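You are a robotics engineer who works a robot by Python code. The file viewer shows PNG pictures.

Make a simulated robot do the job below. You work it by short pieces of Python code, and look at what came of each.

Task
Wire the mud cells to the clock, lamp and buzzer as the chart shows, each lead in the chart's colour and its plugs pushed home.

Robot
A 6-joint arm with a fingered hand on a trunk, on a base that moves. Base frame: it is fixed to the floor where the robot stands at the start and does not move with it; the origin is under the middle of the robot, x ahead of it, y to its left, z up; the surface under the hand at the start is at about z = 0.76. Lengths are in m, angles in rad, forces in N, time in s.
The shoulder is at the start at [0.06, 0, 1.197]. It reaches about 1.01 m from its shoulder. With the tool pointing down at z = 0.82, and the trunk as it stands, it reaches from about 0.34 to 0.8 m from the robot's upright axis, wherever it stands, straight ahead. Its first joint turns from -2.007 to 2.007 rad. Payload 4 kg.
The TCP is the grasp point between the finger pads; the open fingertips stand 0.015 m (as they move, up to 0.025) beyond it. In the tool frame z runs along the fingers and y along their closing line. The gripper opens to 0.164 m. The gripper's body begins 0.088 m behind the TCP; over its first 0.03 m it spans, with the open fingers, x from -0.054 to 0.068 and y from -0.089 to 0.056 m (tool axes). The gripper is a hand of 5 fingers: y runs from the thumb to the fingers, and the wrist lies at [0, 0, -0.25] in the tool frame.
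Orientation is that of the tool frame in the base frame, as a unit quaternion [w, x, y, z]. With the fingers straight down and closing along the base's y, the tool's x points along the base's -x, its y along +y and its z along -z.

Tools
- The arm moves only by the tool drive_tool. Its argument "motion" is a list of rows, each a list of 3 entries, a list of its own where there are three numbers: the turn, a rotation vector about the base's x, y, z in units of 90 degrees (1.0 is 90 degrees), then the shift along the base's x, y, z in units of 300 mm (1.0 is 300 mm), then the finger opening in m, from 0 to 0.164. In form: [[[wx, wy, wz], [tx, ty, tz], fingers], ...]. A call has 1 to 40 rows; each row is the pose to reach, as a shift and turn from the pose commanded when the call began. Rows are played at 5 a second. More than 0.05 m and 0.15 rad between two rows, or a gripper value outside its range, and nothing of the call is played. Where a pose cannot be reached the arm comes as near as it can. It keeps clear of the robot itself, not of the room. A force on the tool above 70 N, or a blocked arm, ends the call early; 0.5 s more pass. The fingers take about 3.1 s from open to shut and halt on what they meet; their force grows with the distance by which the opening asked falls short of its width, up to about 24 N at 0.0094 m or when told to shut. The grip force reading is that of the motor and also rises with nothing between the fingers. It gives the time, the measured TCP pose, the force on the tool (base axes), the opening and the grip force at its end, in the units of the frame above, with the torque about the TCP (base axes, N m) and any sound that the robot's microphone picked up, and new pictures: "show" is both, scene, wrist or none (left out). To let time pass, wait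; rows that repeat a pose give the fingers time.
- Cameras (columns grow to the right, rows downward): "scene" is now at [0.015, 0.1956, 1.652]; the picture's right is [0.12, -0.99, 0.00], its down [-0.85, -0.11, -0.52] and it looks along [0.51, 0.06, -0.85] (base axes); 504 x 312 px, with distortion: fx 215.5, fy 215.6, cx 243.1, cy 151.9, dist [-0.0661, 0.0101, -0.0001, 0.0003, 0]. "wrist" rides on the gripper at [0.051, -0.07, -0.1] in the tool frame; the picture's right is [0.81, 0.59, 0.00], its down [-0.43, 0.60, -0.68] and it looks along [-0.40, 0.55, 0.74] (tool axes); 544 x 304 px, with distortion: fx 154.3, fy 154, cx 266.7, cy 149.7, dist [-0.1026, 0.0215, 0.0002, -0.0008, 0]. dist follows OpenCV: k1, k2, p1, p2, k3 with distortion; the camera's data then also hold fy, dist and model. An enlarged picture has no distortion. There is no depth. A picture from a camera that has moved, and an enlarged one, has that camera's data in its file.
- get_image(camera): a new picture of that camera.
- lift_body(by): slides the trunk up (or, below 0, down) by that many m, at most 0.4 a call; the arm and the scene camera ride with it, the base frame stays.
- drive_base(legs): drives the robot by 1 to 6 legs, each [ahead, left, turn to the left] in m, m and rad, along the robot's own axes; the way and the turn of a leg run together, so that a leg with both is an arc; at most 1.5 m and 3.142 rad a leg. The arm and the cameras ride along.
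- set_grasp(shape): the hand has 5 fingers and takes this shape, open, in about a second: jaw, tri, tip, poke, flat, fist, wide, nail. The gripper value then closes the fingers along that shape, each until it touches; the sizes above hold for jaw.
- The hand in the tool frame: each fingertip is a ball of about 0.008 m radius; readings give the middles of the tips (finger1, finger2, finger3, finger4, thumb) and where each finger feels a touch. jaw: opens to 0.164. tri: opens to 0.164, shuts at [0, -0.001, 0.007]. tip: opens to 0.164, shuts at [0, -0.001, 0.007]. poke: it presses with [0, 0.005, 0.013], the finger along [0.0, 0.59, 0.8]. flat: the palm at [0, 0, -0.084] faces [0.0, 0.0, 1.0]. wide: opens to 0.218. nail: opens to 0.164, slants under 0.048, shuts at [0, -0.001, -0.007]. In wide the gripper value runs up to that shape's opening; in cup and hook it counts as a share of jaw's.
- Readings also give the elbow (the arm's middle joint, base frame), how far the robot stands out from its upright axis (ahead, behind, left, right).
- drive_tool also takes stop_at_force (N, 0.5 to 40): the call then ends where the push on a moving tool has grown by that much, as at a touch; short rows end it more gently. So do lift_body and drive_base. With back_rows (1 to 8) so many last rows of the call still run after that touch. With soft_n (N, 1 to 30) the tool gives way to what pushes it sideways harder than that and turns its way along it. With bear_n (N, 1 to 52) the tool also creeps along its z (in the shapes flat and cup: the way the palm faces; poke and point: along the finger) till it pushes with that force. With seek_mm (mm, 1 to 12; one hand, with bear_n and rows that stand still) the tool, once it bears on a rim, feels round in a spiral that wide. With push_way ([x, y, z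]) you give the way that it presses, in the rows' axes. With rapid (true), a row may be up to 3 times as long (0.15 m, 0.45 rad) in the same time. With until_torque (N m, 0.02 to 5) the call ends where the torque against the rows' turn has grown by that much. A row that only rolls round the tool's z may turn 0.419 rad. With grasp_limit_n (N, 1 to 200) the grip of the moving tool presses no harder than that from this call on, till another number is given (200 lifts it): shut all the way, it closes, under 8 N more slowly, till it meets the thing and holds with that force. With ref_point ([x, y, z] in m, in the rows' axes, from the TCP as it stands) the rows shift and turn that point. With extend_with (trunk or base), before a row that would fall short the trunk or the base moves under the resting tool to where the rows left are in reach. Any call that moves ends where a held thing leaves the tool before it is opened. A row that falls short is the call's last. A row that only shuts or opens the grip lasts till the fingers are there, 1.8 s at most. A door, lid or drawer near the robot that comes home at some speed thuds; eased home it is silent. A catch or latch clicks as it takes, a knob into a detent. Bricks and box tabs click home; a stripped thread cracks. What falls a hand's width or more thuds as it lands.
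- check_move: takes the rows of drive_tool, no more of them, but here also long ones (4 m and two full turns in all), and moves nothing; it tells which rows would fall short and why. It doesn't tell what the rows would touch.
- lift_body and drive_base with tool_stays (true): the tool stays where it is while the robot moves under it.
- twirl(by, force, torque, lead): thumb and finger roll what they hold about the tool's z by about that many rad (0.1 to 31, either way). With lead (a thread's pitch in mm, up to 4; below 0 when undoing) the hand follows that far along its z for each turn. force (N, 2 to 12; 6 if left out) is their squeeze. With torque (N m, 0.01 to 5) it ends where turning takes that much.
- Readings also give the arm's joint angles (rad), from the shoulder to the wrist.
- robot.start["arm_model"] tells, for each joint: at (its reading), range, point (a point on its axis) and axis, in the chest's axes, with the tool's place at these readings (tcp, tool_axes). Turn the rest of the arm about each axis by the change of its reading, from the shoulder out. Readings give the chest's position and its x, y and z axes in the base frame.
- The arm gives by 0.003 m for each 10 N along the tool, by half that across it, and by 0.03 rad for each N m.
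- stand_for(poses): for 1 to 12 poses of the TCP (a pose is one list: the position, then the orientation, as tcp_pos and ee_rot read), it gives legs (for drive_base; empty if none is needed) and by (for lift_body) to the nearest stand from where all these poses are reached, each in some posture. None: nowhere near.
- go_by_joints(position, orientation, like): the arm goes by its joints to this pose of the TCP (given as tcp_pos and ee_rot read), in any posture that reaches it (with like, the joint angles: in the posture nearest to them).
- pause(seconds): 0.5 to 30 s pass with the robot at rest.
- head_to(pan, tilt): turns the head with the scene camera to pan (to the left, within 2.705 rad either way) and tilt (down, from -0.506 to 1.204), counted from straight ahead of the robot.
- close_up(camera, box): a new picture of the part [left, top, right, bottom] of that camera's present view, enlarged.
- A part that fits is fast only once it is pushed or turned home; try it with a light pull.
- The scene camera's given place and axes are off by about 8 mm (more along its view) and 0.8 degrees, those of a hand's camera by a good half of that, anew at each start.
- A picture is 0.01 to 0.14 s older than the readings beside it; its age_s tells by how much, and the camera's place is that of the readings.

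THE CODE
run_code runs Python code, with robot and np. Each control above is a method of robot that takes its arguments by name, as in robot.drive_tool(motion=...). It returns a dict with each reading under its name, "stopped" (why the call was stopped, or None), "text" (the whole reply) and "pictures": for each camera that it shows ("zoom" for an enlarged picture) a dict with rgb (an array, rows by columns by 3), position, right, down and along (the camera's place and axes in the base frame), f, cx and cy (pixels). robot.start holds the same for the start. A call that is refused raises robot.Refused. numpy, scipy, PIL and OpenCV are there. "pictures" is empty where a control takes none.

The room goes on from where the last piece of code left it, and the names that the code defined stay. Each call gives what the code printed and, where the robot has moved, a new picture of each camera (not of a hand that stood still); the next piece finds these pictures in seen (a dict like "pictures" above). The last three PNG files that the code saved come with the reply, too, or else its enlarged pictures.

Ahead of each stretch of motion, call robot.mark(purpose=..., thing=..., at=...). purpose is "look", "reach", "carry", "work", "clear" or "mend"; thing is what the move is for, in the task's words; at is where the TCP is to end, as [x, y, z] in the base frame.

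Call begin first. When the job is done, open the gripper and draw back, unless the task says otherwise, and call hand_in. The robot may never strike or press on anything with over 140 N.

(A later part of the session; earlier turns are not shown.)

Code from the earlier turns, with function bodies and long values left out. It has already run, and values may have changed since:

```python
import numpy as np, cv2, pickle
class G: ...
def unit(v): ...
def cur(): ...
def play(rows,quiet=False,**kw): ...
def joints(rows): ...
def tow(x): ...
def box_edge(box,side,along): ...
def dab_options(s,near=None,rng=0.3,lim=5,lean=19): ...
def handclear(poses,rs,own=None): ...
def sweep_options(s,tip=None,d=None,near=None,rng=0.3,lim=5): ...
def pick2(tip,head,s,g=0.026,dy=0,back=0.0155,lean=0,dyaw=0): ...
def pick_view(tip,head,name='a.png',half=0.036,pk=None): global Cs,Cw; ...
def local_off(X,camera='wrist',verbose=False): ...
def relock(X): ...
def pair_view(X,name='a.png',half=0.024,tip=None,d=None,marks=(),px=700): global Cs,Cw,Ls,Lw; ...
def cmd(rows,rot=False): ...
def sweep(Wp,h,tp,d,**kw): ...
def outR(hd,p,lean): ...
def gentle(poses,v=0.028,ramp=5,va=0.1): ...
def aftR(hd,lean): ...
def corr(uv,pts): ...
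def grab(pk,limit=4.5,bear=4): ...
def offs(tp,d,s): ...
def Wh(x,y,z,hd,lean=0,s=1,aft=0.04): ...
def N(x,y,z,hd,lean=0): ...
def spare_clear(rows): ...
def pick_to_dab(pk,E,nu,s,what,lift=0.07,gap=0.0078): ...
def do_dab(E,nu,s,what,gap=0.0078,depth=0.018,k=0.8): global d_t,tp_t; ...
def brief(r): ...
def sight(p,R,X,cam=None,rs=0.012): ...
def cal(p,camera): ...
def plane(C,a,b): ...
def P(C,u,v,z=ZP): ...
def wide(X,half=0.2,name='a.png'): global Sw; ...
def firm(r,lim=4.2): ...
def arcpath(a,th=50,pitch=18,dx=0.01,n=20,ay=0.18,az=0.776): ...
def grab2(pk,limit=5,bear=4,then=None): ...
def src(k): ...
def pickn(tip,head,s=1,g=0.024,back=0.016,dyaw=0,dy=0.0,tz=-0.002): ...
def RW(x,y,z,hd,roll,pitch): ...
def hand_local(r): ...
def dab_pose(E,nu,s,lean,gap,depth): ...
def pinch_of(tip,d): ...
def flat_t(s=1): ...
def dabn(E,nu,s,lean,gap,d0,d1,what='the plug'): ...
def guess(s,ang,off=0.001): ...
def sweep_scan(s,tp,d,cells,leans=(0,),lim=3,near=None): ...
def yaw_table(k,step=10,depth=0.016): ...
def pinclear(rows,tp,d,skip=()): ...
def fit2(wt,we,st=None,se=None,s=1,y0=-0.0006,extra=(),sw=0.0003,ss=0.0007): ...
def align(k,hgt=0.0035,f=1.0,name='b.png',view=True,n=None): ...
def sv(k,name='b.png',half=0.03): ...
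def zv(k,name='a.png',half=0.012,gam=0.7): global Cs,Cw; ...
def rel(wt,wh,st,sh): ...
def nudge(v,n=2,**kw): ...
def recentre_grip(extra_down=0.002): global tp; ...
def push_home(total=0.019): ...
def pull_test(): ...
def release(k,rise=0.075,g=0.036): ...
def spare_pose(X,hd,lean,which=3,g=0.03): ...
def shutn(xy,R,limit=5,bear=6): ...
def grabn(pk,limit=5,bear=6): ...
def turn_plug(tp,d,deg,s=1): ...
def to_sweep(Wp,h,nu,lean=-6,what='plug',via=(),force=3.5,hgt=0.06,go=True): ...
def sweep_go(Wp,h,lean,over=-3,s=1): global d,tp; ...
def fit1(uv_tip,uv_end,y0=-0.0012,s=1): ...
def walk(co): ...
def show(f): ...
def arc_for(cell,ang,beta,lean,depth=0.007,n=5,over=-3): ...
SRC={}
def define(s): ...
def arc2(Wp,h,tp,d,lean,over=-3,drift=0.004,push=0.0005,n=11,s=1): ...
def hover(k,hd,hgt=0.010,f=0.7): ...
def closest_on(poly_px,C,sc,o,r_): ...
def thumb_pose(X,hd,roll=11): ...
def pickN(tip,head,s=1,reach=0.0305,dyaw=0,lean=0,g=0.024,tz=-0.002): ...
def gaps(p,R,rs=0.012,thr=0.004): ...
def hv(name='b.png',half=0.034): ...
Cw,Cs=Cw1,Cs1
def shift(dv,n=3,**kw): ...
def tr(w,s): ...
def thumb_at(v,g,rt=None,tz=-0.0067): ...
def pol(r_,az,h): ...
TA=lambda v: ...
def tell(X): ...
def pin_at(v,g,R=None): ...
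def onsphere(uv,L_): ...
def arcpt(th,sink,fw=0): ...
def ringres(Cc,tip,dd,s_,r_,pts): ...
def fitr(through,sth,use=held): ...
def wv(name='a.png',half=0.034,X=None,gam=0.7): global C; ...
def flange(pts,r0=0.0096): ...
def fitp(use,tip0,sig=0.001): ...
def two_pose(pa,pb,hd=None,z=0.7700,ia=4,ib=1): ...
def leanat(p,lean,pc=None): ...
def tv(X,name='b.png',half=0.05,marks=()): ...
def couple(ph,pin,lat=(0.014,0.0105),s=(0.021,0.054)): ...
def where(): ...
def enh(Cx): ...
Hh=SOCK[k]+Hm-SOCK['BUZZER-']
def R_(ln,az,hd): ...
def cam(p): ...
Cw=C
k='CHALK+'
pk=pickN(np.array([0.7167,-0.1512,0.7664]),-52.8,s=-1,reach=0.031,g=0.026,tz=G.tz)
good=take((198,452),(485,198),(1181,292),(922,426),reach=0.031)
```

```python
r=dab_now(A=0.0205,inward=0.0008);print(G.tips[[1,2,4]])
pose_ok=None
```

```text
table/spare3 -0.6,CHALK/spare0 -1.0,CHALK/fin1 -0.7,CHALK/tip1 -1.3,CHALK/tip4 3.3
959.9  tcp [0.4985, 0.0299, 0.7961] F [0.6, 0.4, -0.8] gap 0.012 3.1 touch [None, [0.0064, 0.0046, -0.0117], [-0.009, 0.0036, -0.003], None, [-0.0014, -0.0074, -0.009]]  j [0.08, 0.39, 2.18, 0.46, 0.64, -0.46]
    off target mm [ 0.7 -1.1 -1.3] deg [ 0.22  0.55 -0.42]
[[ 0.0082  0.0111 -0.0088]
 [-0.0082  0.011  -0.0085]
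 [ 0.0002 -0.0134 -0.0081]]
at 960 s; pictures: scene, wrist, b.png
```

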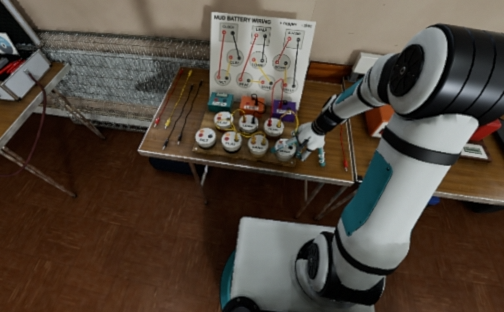

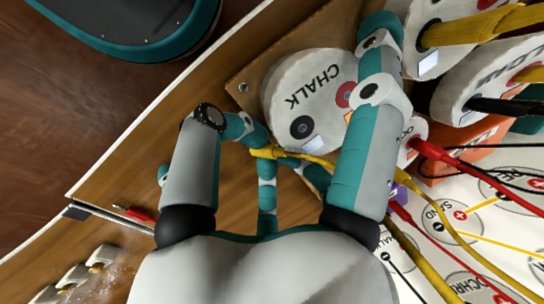

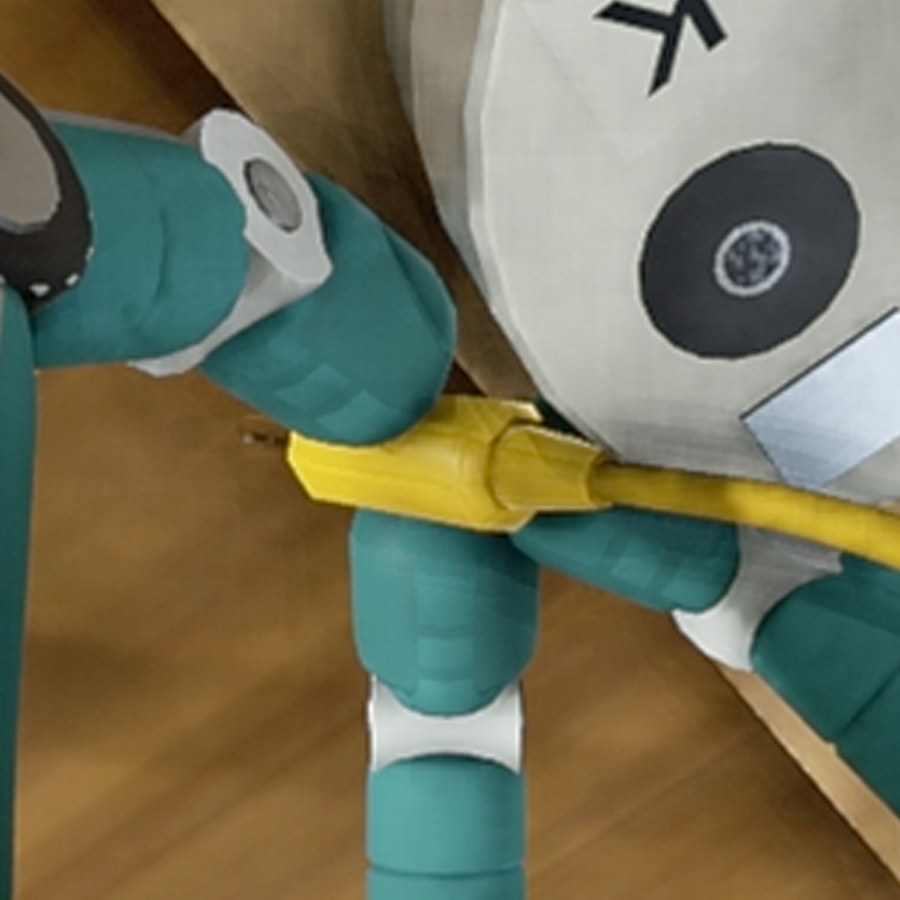

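```python
tp,d=fitw2((240,436),(598,478))
pose_scan((20,23),(-150,-144,-138,-132))
end_scan(range(26,56,4),(0,-3))
```

```text
tip [-0.0286 -0.0027  0.0127] len 0.056 down 36.7 side -2.1 pinch [ 0.     -0.0013 -0.0086] to tip 0.0357 offs -0.2
   scaled 0.988 [-0.0276 -0.0035  0.0113]
lean 20 slant 57 -150(h33): 12 pSAND-/fin4, up 15 CHALK/tip2, see 8 | -144(h39): 14 CHALK/tip2, up 15 CHALK/tip2, see 8 | -138(h45): 14 CHALK/tip2, up 15 CHALK/tip2, see 10 | -132(h51): 14 CHALK/tip2, up 15 CHALK/tip2, see 12
lean 23 slant 60 -150(h34): 15 pSAND-/fin4, up 15 CHALK/tip2, see 4 | -144(h40): 15 CHALK/tip2, up 15 CHALK/tip2, see 6 | -138(h46): 15 CHALK/tip2, up 15 CHALK/tip2, see 9 | -132(h52): 15 CHALK/tip2, up 15 CHALK/tip2, see 11
26/+0: -1(OCHRE,spare0) | 26/-3: 2(OCHRE,spare0) | 30/+0: 5(OCHRE,spare0) | 30/-3: 7(OCHRE,spare0) | 34/+0: 8(CHALK,tip1) | 34/-3: 7(CHALK,tip2) | 38/+0: 3(SAND,spare0) | 38/-3: 6(SAND,spare0) | 42/+0: -2(SAND,spare0) | 42/-3: 2(SAND,spare0) | 46/+0: -4(SAND,spare0) | 46/-3: 0(SAND,spare0) | 50/+0: -4(SAND,spare0) | 50/-3: 0(SAND,spare0) | 54/+0: -4(SAND,spare0) | 54/-3: 0(SAND,spare0)
at 960 s; pictures: b.png
```

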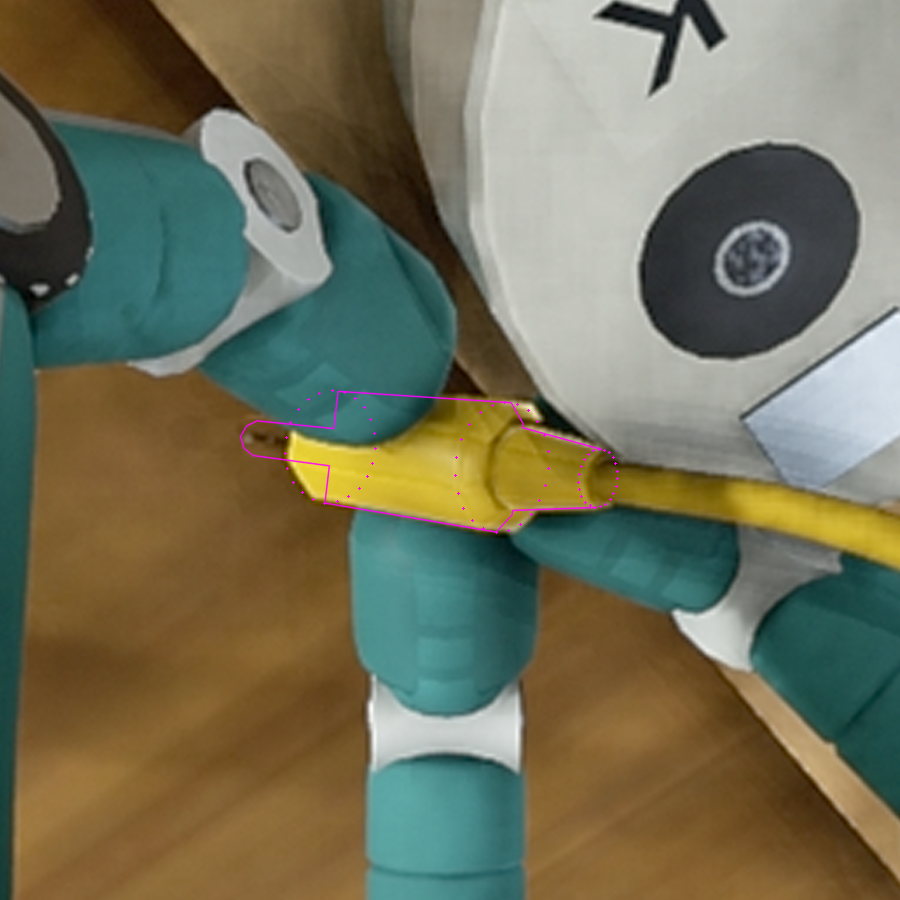

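```python
pose_scan((28,34,40,44),(-148,-140,-132))
for ln in (28,34,40,44):
    for hd in (-148,-140,-132):
        p=hole_pose(k,hd,ln,h=-0.007);print(ln,hd,joints([p])['err'],joints([p])['end'],handclear([p],0.013))
```

```text
lean 28 slant 65 -148(h36): 15 CHALK/fin2, up 14 CHALK/fin2, see 1 | -140(h44): 15 CHALK/fin2, up 14 CHALK/fin2, see 6 | -132(h52): 15 CHALK/fin2, up 14 CHALK/fin2, see 4
lean 34 slant 71 -148(h38): 14 CHALK/fin2, up 12 CHALK/fin2, see -1 | -140(h46): 12 board/spare3, up 12 CHALK/fin2, see 0 | -132(h54): 10 board/spare3, up 12 board/spare3, see -5
lean 40 slant 77 -148(h41): 7 board/spare3, up 10 CHALK/fin2, see -6 | -140(h49): 5 board/spare3, up 7 board/spare3, see -9 | -132(h57): 3 board/spare3, up 3 board/spare3, see -7
lean 44 slant 80 -148(h44): 2 board/spare3, up 4 board/spare3, see -7 | -140(h52): -0 board/spare3, up 0 board/spare3, see -5 | -132(h60): -2 board/spare3, up -4 board/spare3, see -2
28 -148 0.0 [-0.13, 0.18, 2.42, 1.16, 0.26, -0.05] (9.8, 'CHALK', 'fin2')
28 -140 0.0 [-0.09, 0.2, 2.4, 1.11, 0.34, -0.15] (9.8, 'CHALK', 'fin2')
28 -132 0.0 [-0.07, 0.22, 2.37, 1.05, 0.42, -0.24] (9.8, 'CHALK', 'fin2')
34 -148 0.0 [-0.08, 0.17, 2.48, 1.65, 0.32, -0.59] (9.3, 'CHALK', 'fin2')
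34 -140 0.0 [-0.04, 0.2, 2.45, 1.47, 0.4, -0.57] (8.4, 'board', 'spare3')
34 -132 0.0 [-0.01, 0.22, 2.41, 1.32, 0.49, -0.57] (5.7, 'board', 'spare3')
40 -148 0.0 [-0.02, 0.19, 2.53, 1.88, 0.45, -0.91] (4.4, 'board', 'spare3')
40 -140 0.0 [0.03, 0.22, 2.48, 1.66, 0.52, -0.85] (1.4, 'board', 'spare3')
40 -132 0.0 [0.06, 0.25, 2.43, 1.47, 0.6, -0.82] (-1.6, 'board', 'spare3')
44 -148 0.0 [0.04, 0.22, 2.53, 1.89, 0.56, -1.03] (-0.1, 'board', 'spare3')
44 -140 0.0 [0.08, 0.25, 2.48, 1.67, 0.63, -0.97] (-3.7, 'board', 'spare3')
44 -132 0.0 [0.11, 0.29, 2.42, 1.48, 0.7, -0.93] (-6.5, 'board', 'spare3')
at 960 s; pictures: none, as the robot has not moved
```

```python
via=[((0.50,0.045,0.875),-110,18),((0.503,0.10,0.885),-134,27)]
r=to_hole(-142,30,via,'yellow plug to CHALK+',h=0.005)
```

```text
13 0.0 [0.03, 0.05, 0.04, 0.2, 0.09, 0.15] (np.float64(0.34), np.float64(0.74)) (np.float64(-0.45), np.float64(0.13)) [(17.8, 'CHALK', 'spare3', 8), (22.8, 'plug SAND-', 'fin4', 9), (23.8, 'board', 'spare3', 9), (34.1, 'table', 'spare3', 9)] (32.5, 'CHALK', 0) | end:  [0.5062 0.1095 0.8496] sight (5, 'palm')
962.9  tcp [0.5059, 0.1077, 0.8471] F [0.2, 0.4, 0.0] gap 0.0105 3.1 touch [None, [0.0031, 0.0069, -0.0107], [-0.0047, 0.0063, -0.0048], None, [-0.0011, -0.0066, -0.0076]]  j [-0.07, 0.16, 2.42, 1.19, 0.36, -0.21]
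    off target mm [-0.3 -1.8 -2.5] deg [0.84 0.26 0.09]
at 963 s; pictures: scene, wrist, a.png
```

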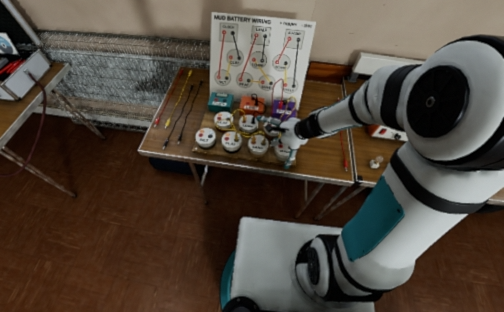

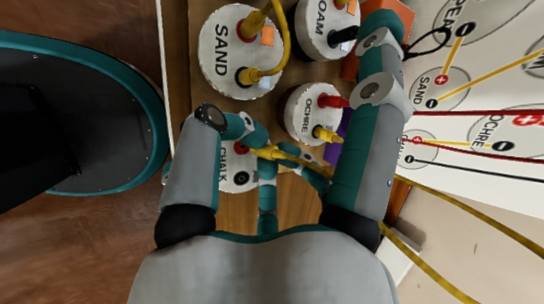

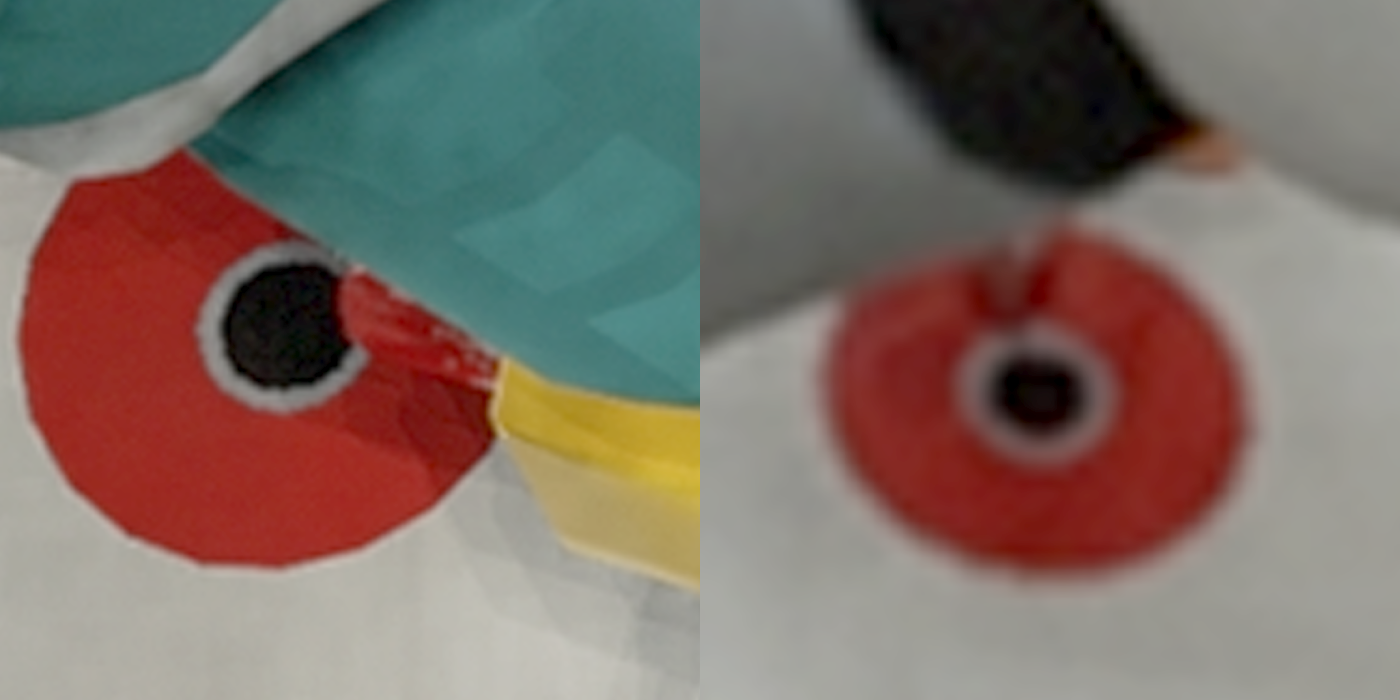

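```python
et=rel((338,303),(283,325),(1005,320),(1036,393))
Hw=P(Cw,283,325,0.821);print((tow(tp)-Hw)*1000)
keep=(Cw,Cs);wv()
```

```text
tip - hole mm [0.96 2.   3.81] miss 0.06 model [-0.4 -1.5  2.4]
[ 0.8297 -1.0695  2.4639]
at 963 s; pictures: a.png
```

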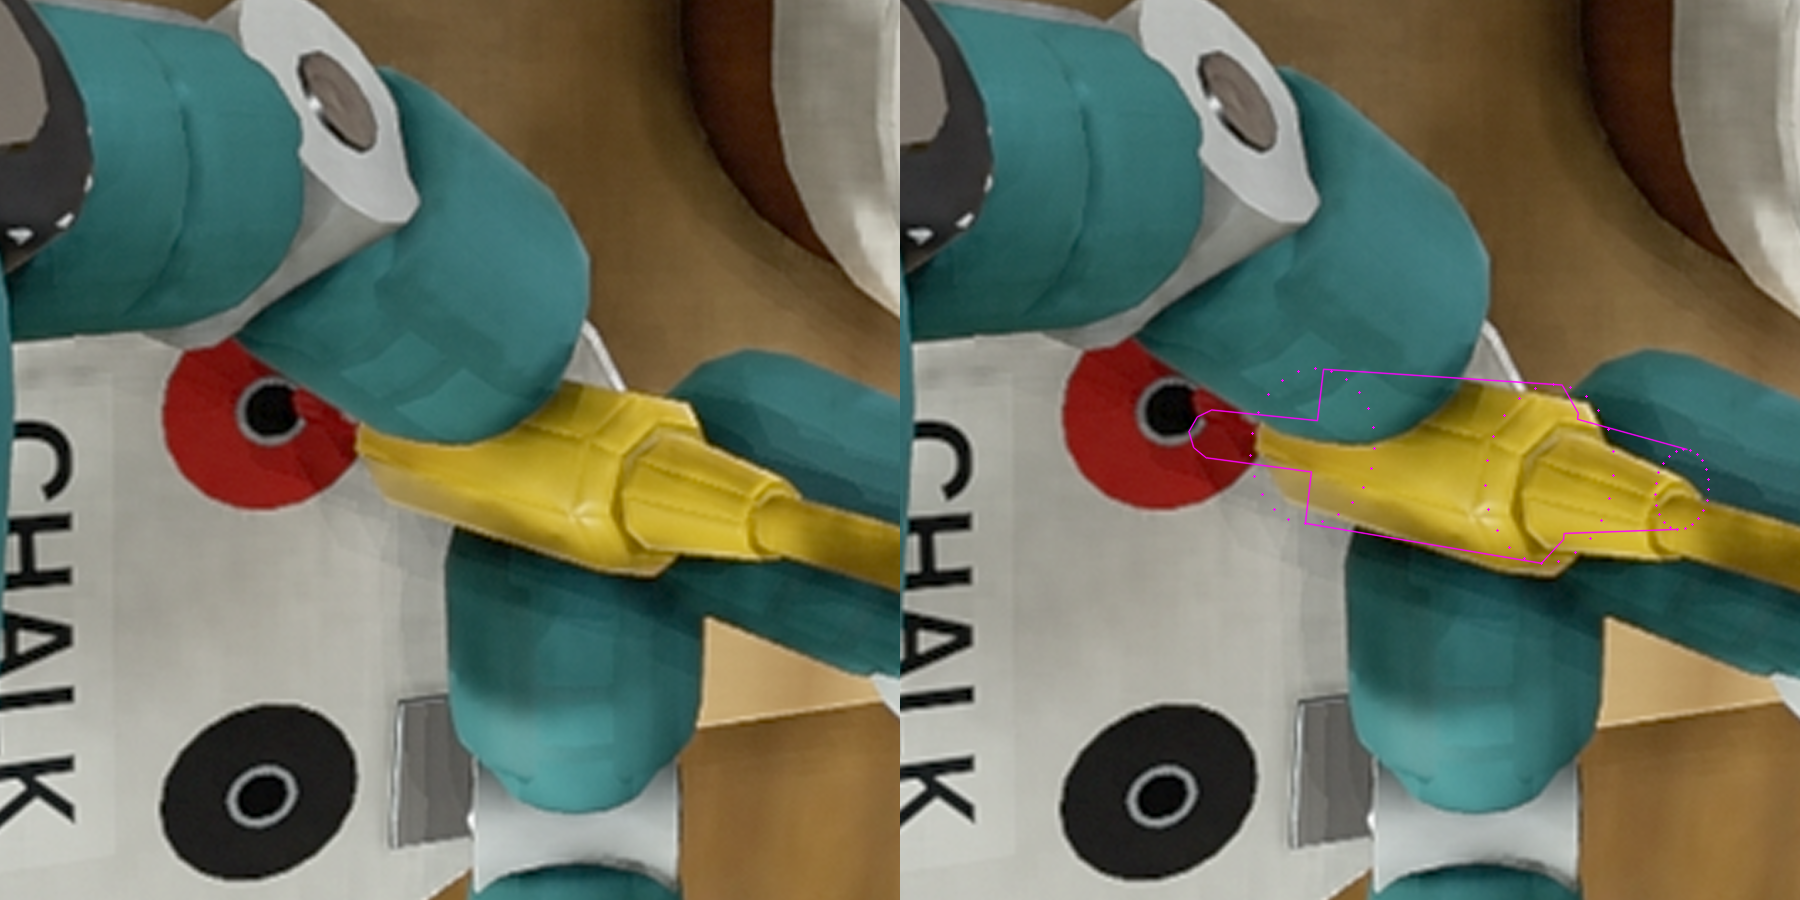

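```python
tp,d=fitw2((292,404),(778,525));print((tow(tp)-Hw)*1000,G.R.apply(d))
e=et-G.R.apply(d)*0.0013;print(e*1000)
ent,_=pivot_rows(e,push=0.0)
robot.mark(purpose='carry',thing='yellow plug into CHALK+',at=[float(v) for v in ent[-1][0]])
r=play(ent+[ent[-1]],stop_at_force=3);print(r.get('mean force'))
zv(k,'a.png')
```

```text
tip [-0.0273 -0.0039  0.0142] len 0.057 down 41.1 side -3.7 pinch [-0.0004 -0.0016 -0.0093] to tip 0.0357 offs -0.6
   scaled 0.971 [-0.025  -0.0059  0.0107]
[0.6569 2.0166 4.2927] [-0.283  -0.1613 -0.9455]
[1.3294 2.2055 5.0345]
964.3  tcp [0.5053, 0.1045, 0.8422] F [0.5, -0.8, 0.3] gap 0.0104 3.4 touch [None, None, [-0.0045, 0.0061, -0.007], None, [-0.0016, -0.0069, -0.0085]]  j [-0.06, 0.18, 2.43, 1.25, 0.36, -0.28]
    off target mm [ 1.1 -2.4 -0.2] deg [0.73 0.21 0.06]
[0.11, 0.05, -0.07]
at 964 s; pictures: scene, wrist, b.png, a.png
```

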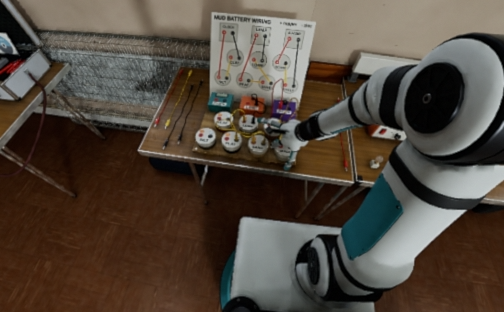

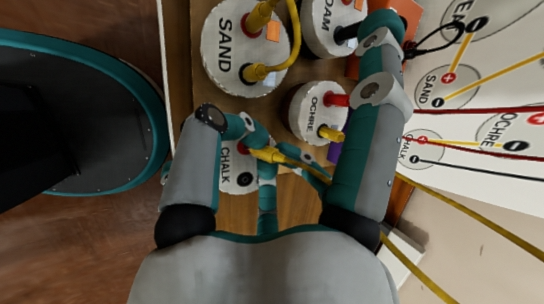

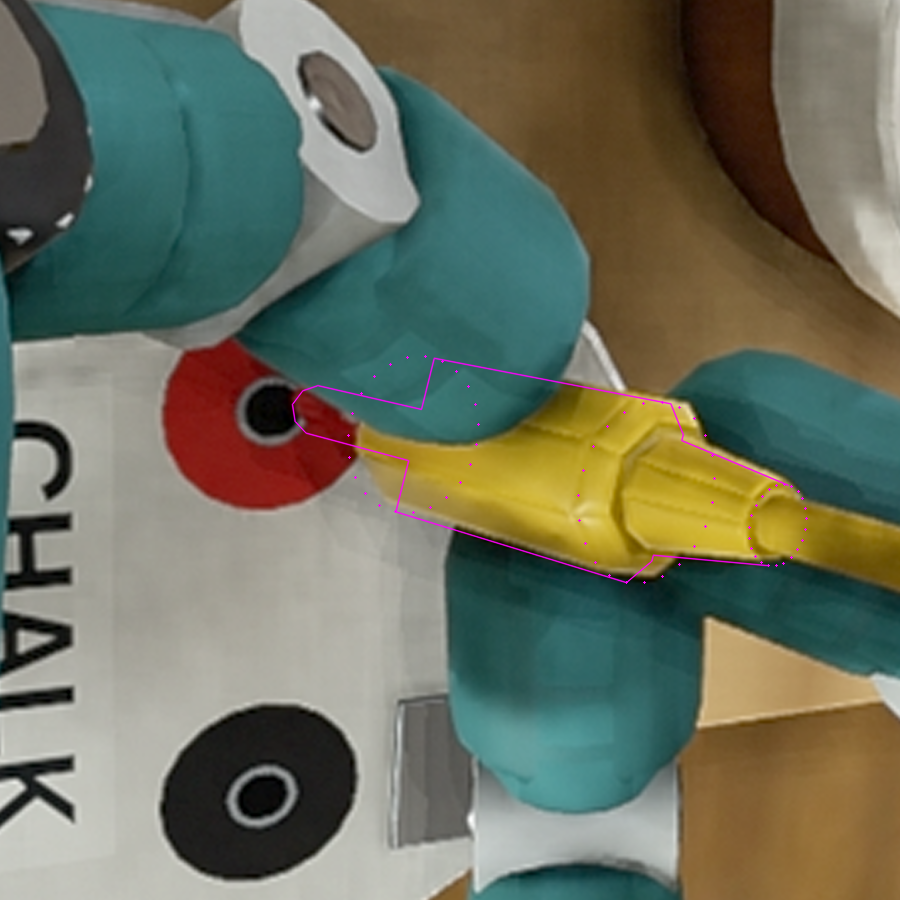

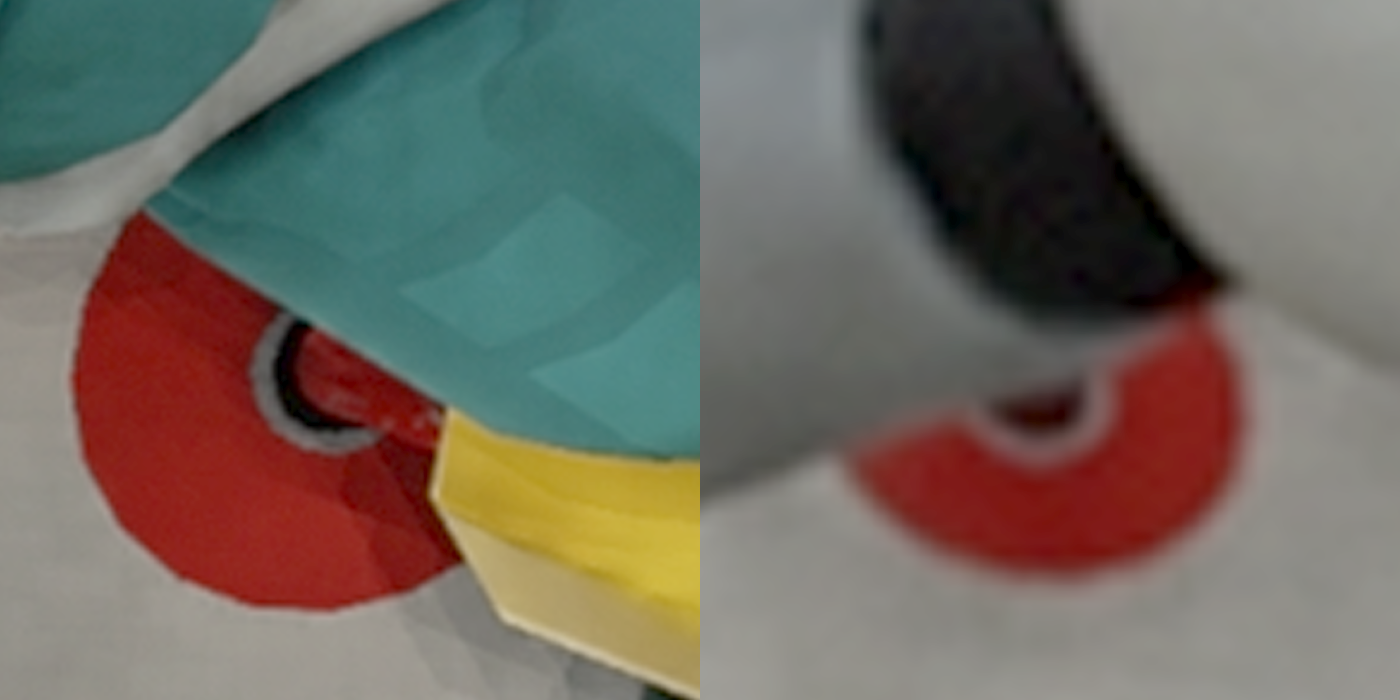

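```python
r=stand(83,z1=-0.0046)
```

```text
0.0096 [(13.5, 'CHALK', 'fin2', 2), (25.7, 'table', 'spare3', 2), (27.7, 'plug SAND-', 'fin4', 0)]
965.8  tcp [0.4982, 0.1027, 0.8396] F [0.6, 0.0, 0.0] gap 0.0097 0.1 touch [None, None, [-0.0054, 0.0055, -0.0049], None, [-0.0028, -0.0059, -0.0082]]  j [-0.05, 0.17, 2.45, 1.27, 0.36, -0.31]
    off target mm [-0.3 -0.9 -1.8] deg [0.73 0.21 0.06]
    [-0.08, -0.03, 0.65] [[0.0064, 0.0095, -0.0083], [-0.0075, 0.0111, -0.0069], [-0.0006, -0.0131, -0.0075]]
at 966 s; pictures: scene, wrist, b.png, a.png
```

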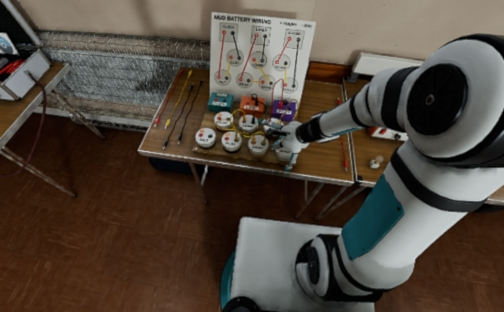

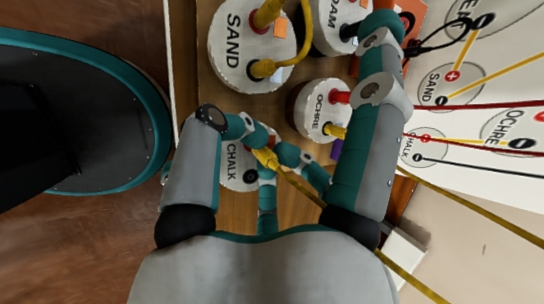

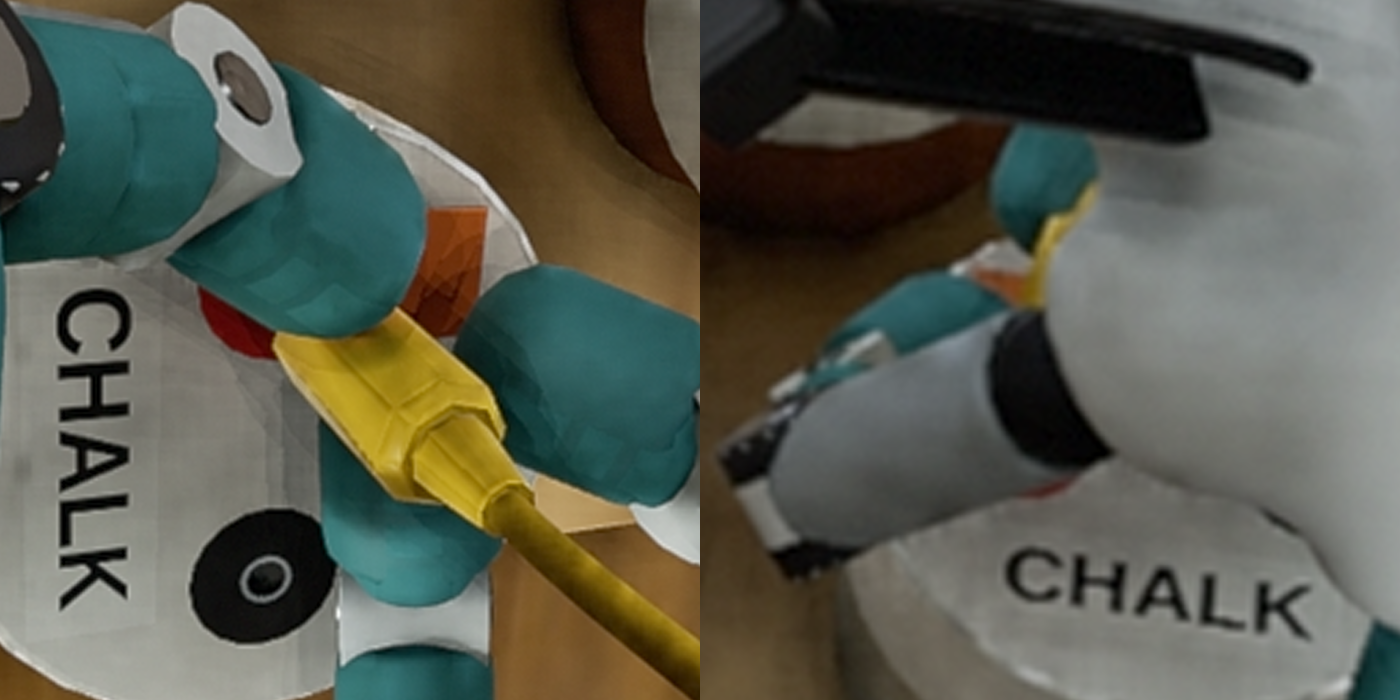

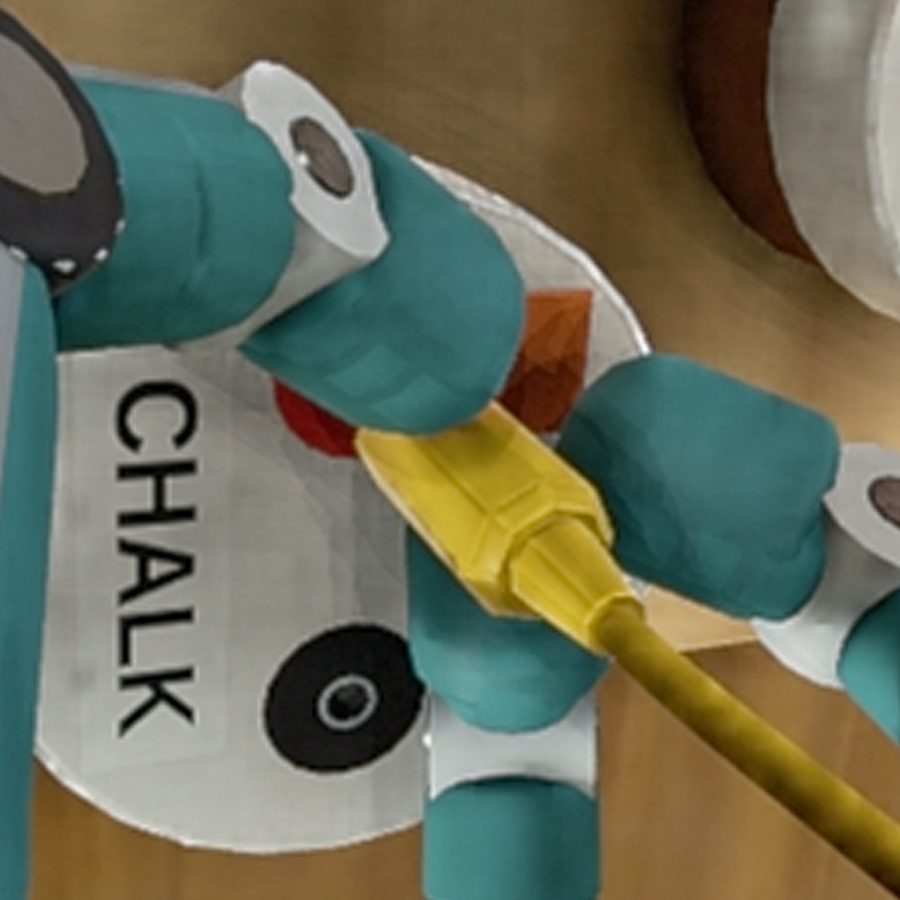

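```python
define('''
def ref_hole(px,other):
    global Hh
    Hm=P(C,*px,0.821);Hh=SOCK[k]+Hm-SOCK[other];print('   ref',((Hm-SOCK[other])*1000).round(1))
''')
ref_hole((347,702),'CHALK-')
pa_,ax=fitH({'sh':[(466,580),(597,492),(497,512)],'bb':[(512,582),(585,520),(525,535)],'be':[(594,648),(638,602),(604,610)],'bot':[(356,437)]},depth=0.004);q,s_=where()
```

```text
ref [-0.6  0.2 -0. ]
depth 3.4 lean 3.6 toward -45.0 axis [ 0.045 -0.044  0.998] rms 0.8
axis at the tips (tool) [-5.3 -1.9 -7.8] reach 26.1
at 966 s; pictures: b.png
```

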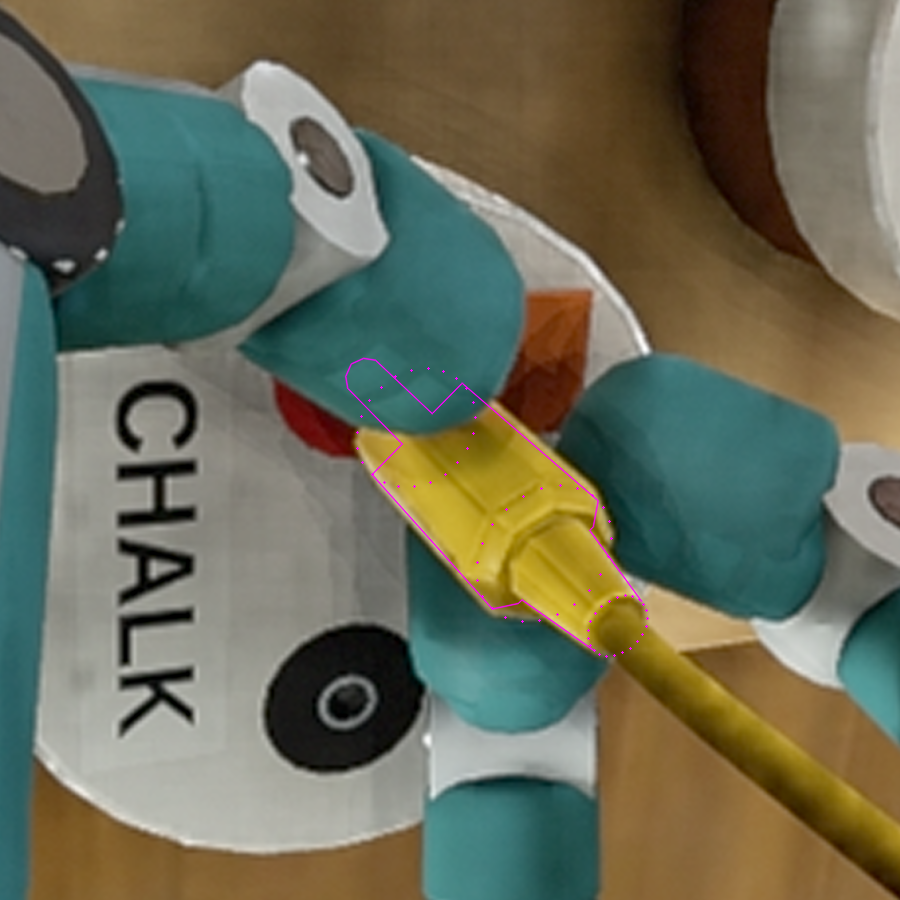

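```python
r=start_in()
```

```text
[(7.0, 'CHALK', 'fin2', 5), (18.1, 'board', 'spare3', 5)]
967.9  tcp [0.4978, 0.1031, 0.8344] F [0.9, 0.2, 4.3] gap 0.0082 9.4 touch [None, [-0.0008, 0.0042, -0.0117], [-0.0072, 0.0055, -0.0072], None, [-0.0034, -0.0067, -0.0101]]  j [-0.06, 0.18, 2.45, 1.31, 0.35, -0.35]
    off target mm [ 0.1 -1.2 -0.5] deg [0.71 0.2  0.16]
    [0.35, 0.22, 3.5] [[0.0039, 0.006, -0.0088], [-0.0074, 0.0117, -0.0087], [0.0, -0.0114, -0.0082]]
at 968 s; pictures: scene, wrist, a.png
```

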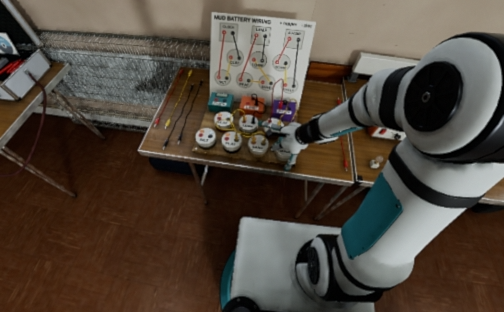

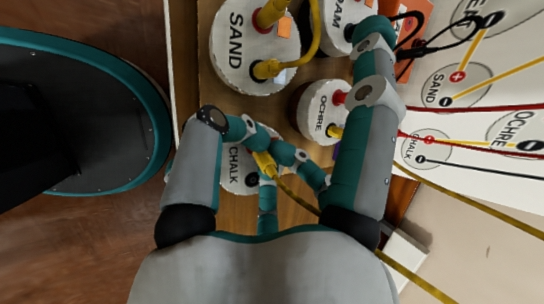

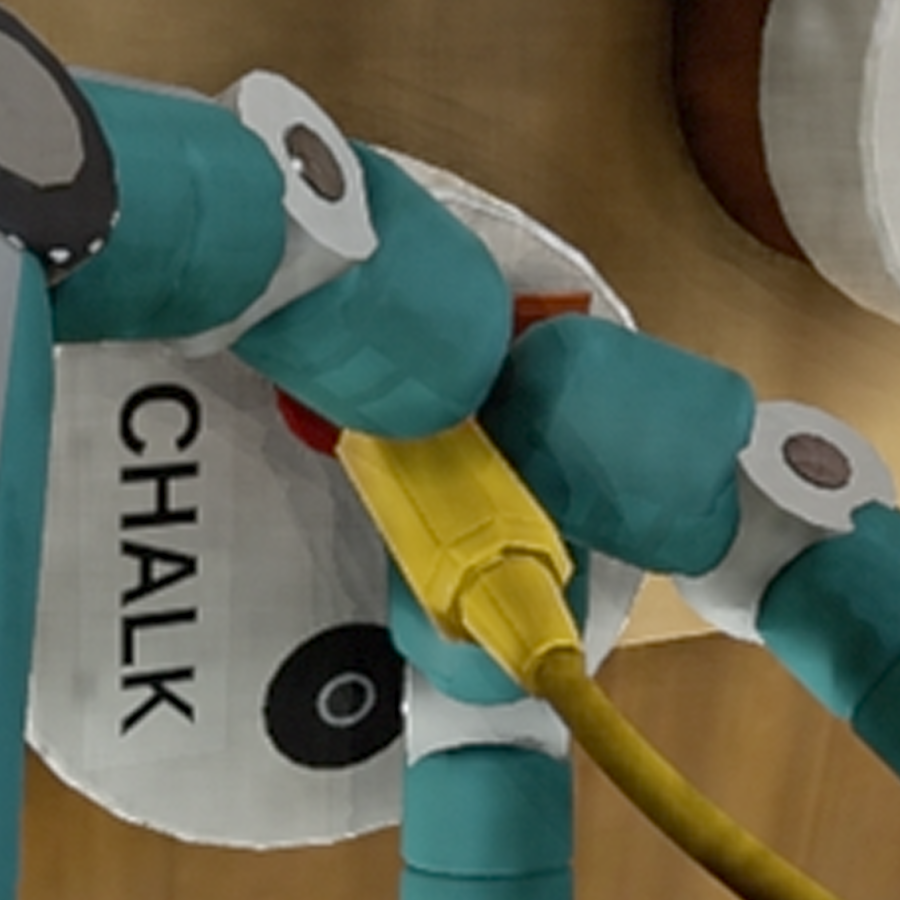

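```python
ref_hole((346,699),'CHALK-')
pa_,ax=fitH({'sh':[(427,612),(562,540),(460,545)],'bb':[(461,605),(553,568),(495,551)],'be':[(522,680),(582,650),(545,652)],'bot':[(335,455)]},depth=0.005);q,s_=where()
dep=(Hh-pa_)@ax
ax=unit(ax*[0.3,0.3,1])
r=upright(35,36-dep*1000,g=0.028,n=5)
```

```text
ref [-0.2 -0.3 -0. ]
depth 6.0 lean 7.0 toward -109.0 axis [-0.041 -0.115  0.992] rms 0.91
axis at the tips (tool) [-7.5 -1.  -7.8] reach 22.5
   from [ 4.   2.7 20. ] [(9.8, 'CHALK', 'tip2', 0), (21.5, 'plug LOAM-', 'spare0', 4)]
970.6  tcp [0.4896, 0.0983, 0.8424] F [-0.5, 0.3, 0.0] gap 0.028 0.1 touch None  j [-0.24, 0.27, 2.16, 0.01, 0.71, 1.2]
    off target mm [-0.8  0.4 -1.5] deg [ 0.25 -0.04 -0.2 ]
at 971 s; pictures: scene, wrist, b.png, a.png
```

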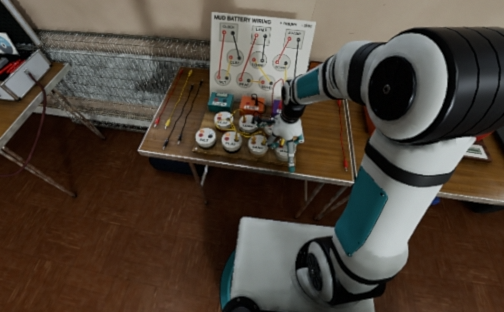

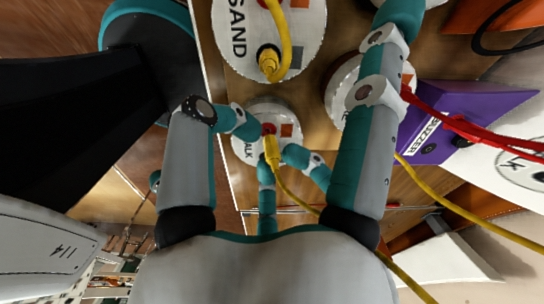

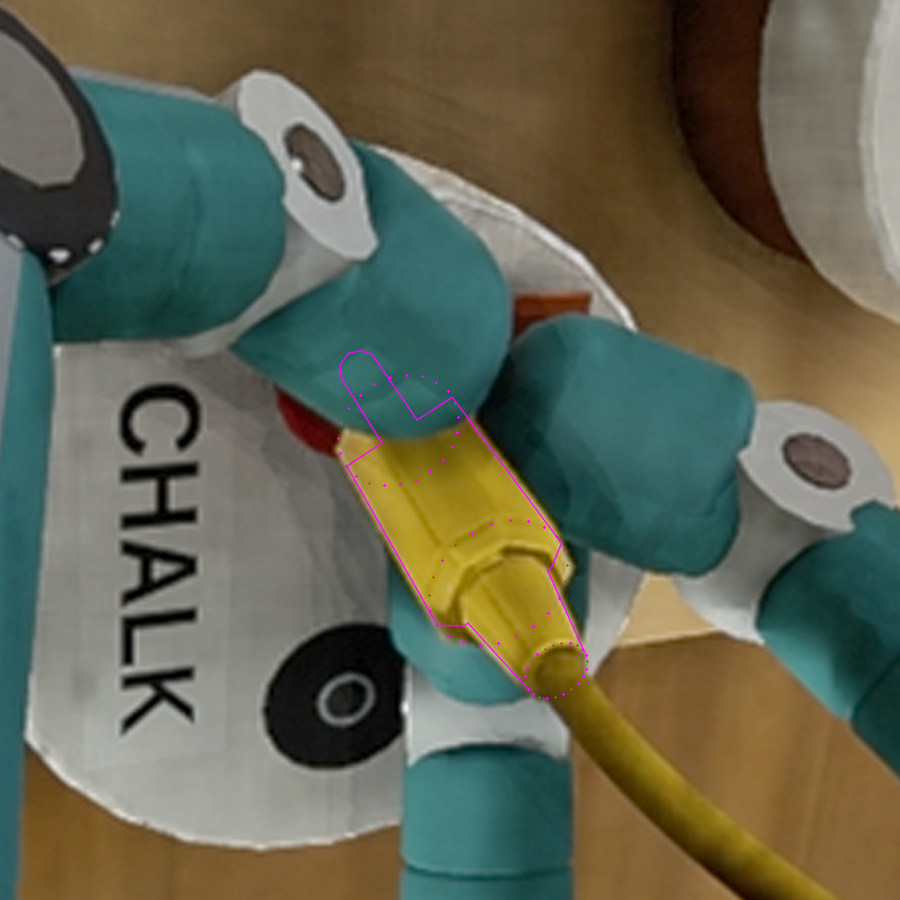

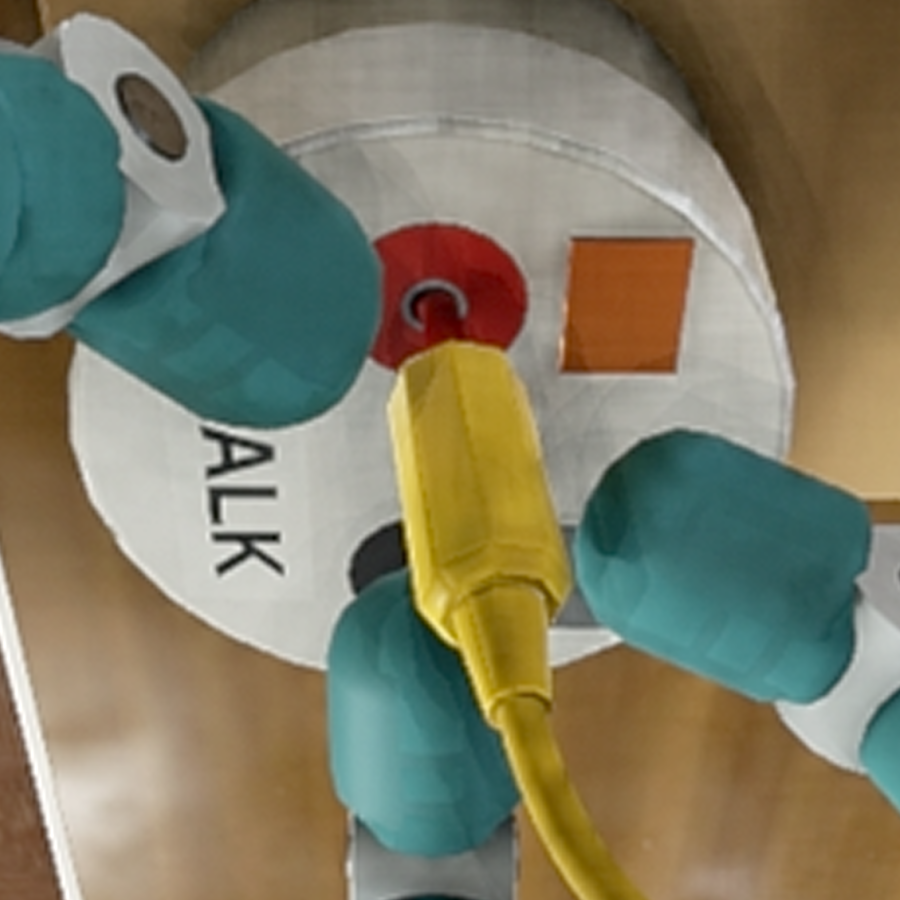

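```python
define('''
def finish(rings,rim,lean=0,depth=0.006):
    global pa_,ax,q,s_
    pa_,ax=fitH(rings,rim=rim,depth=depth);q,s_=where();dep=(Hh-pa_)@ax
    if np.linalg.norm(q[:2])>0.011 or not 0.031<s_<0.040: print('NOT MOVED');return None
    robot.mark(purpose='work',thing='push the plug home in '+k.replace('-','−'),at=[float(v) for v in SOCK[k]+UP*0.008])
    good=shut_on(q);print('   ',good,G.tips[[1,2,4]].round(4).tolist())
    r=press(0.0207-dep,lean,grip=20,stop=16) if good else None
    pv();return r
''')
r=finish({'sh':[(413,595),(568,572),(490,540)],'bb':[(451,622),(551,606),(497,578)],'be':[(487,718),(551,703),(517,692)],'bot':[(388,405),(445,342),(500,350)]},[(375,240),(435,223),(495,241),(528,297),(508,346),(385,365)])
```

```text
hole [-1.4  1.2 -0. ] [-0.1 -0.1 -0.   0.  -0.1 -0.1]
depth 4.7 lean 7.8 toward -25.0 axis [ 0.122 -0.058  0.991] rms 0.61
axis at the tips (tool) [ 2.8  1.7 -7.8] reach 34.2
972.4  tcp [0.4941, 0.0971, 0.8421] F [-1.6, 1.7, 0.8] gap 0.009 7.5 touch [None, [0.0025, 0.0049, -0.0089], [-0.0027, 0.0064, -0.0076], None, [-0.0007, -0.0078, -0.004]]  j [-0.23, 0.28, 2.15, 0.01, 0.71, 1.19]
    off target mm [ 0.2 -0.8 -1.8] deg [ 0.36 -0.01 -0.2 ]
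   to the axis [-3.4  1.   0. ]
973.5  tcp [0.4915, 0.0974, 0.8406] F [-0.1, 0.1, 2.2] gap 0.0089 7.8 touch [None, [0.0029, 0.0053, -0.008], [-0.0026, 0.0063, -0.0084], None, [-0.0008, -0.0061, -0.0067]]  j [-0.24, 0.28, 2.16, 0.01, 0.7, 1.19]
    off target mm [ 1.  -1.5 -0.3] deg [ 0.43 -0.22 -0.09]
    True [[0.0077, 0.0089, -0.0085], [-0.007, 0.0101, -0.0083], [-0.0008, -0.0118, -0.0094]]
975.8  tcp [0.4898, 0.0988, 0.8273] F [-1.8, 0.2, 12.3] gap 0.0093 20.4 touch [None, [0.0029, 0.007, -0.0062], [-0.0026, 0.0064, -0.0052], None, [-0.0006, -0.0061, -0.0044]] HEARD snap j [-0.24, 0.3, 2.16, 0.01, 0.67, 1.2]
    off target mm [-0.7 -0.1  2.3] deg [ 0.36 -0.37 -0.09]
   tips over the socket [ 2.7 14.5 14.5  2.7 14.7] None
at 976 s; pictures: scene, wrist, b.png, a.png
```

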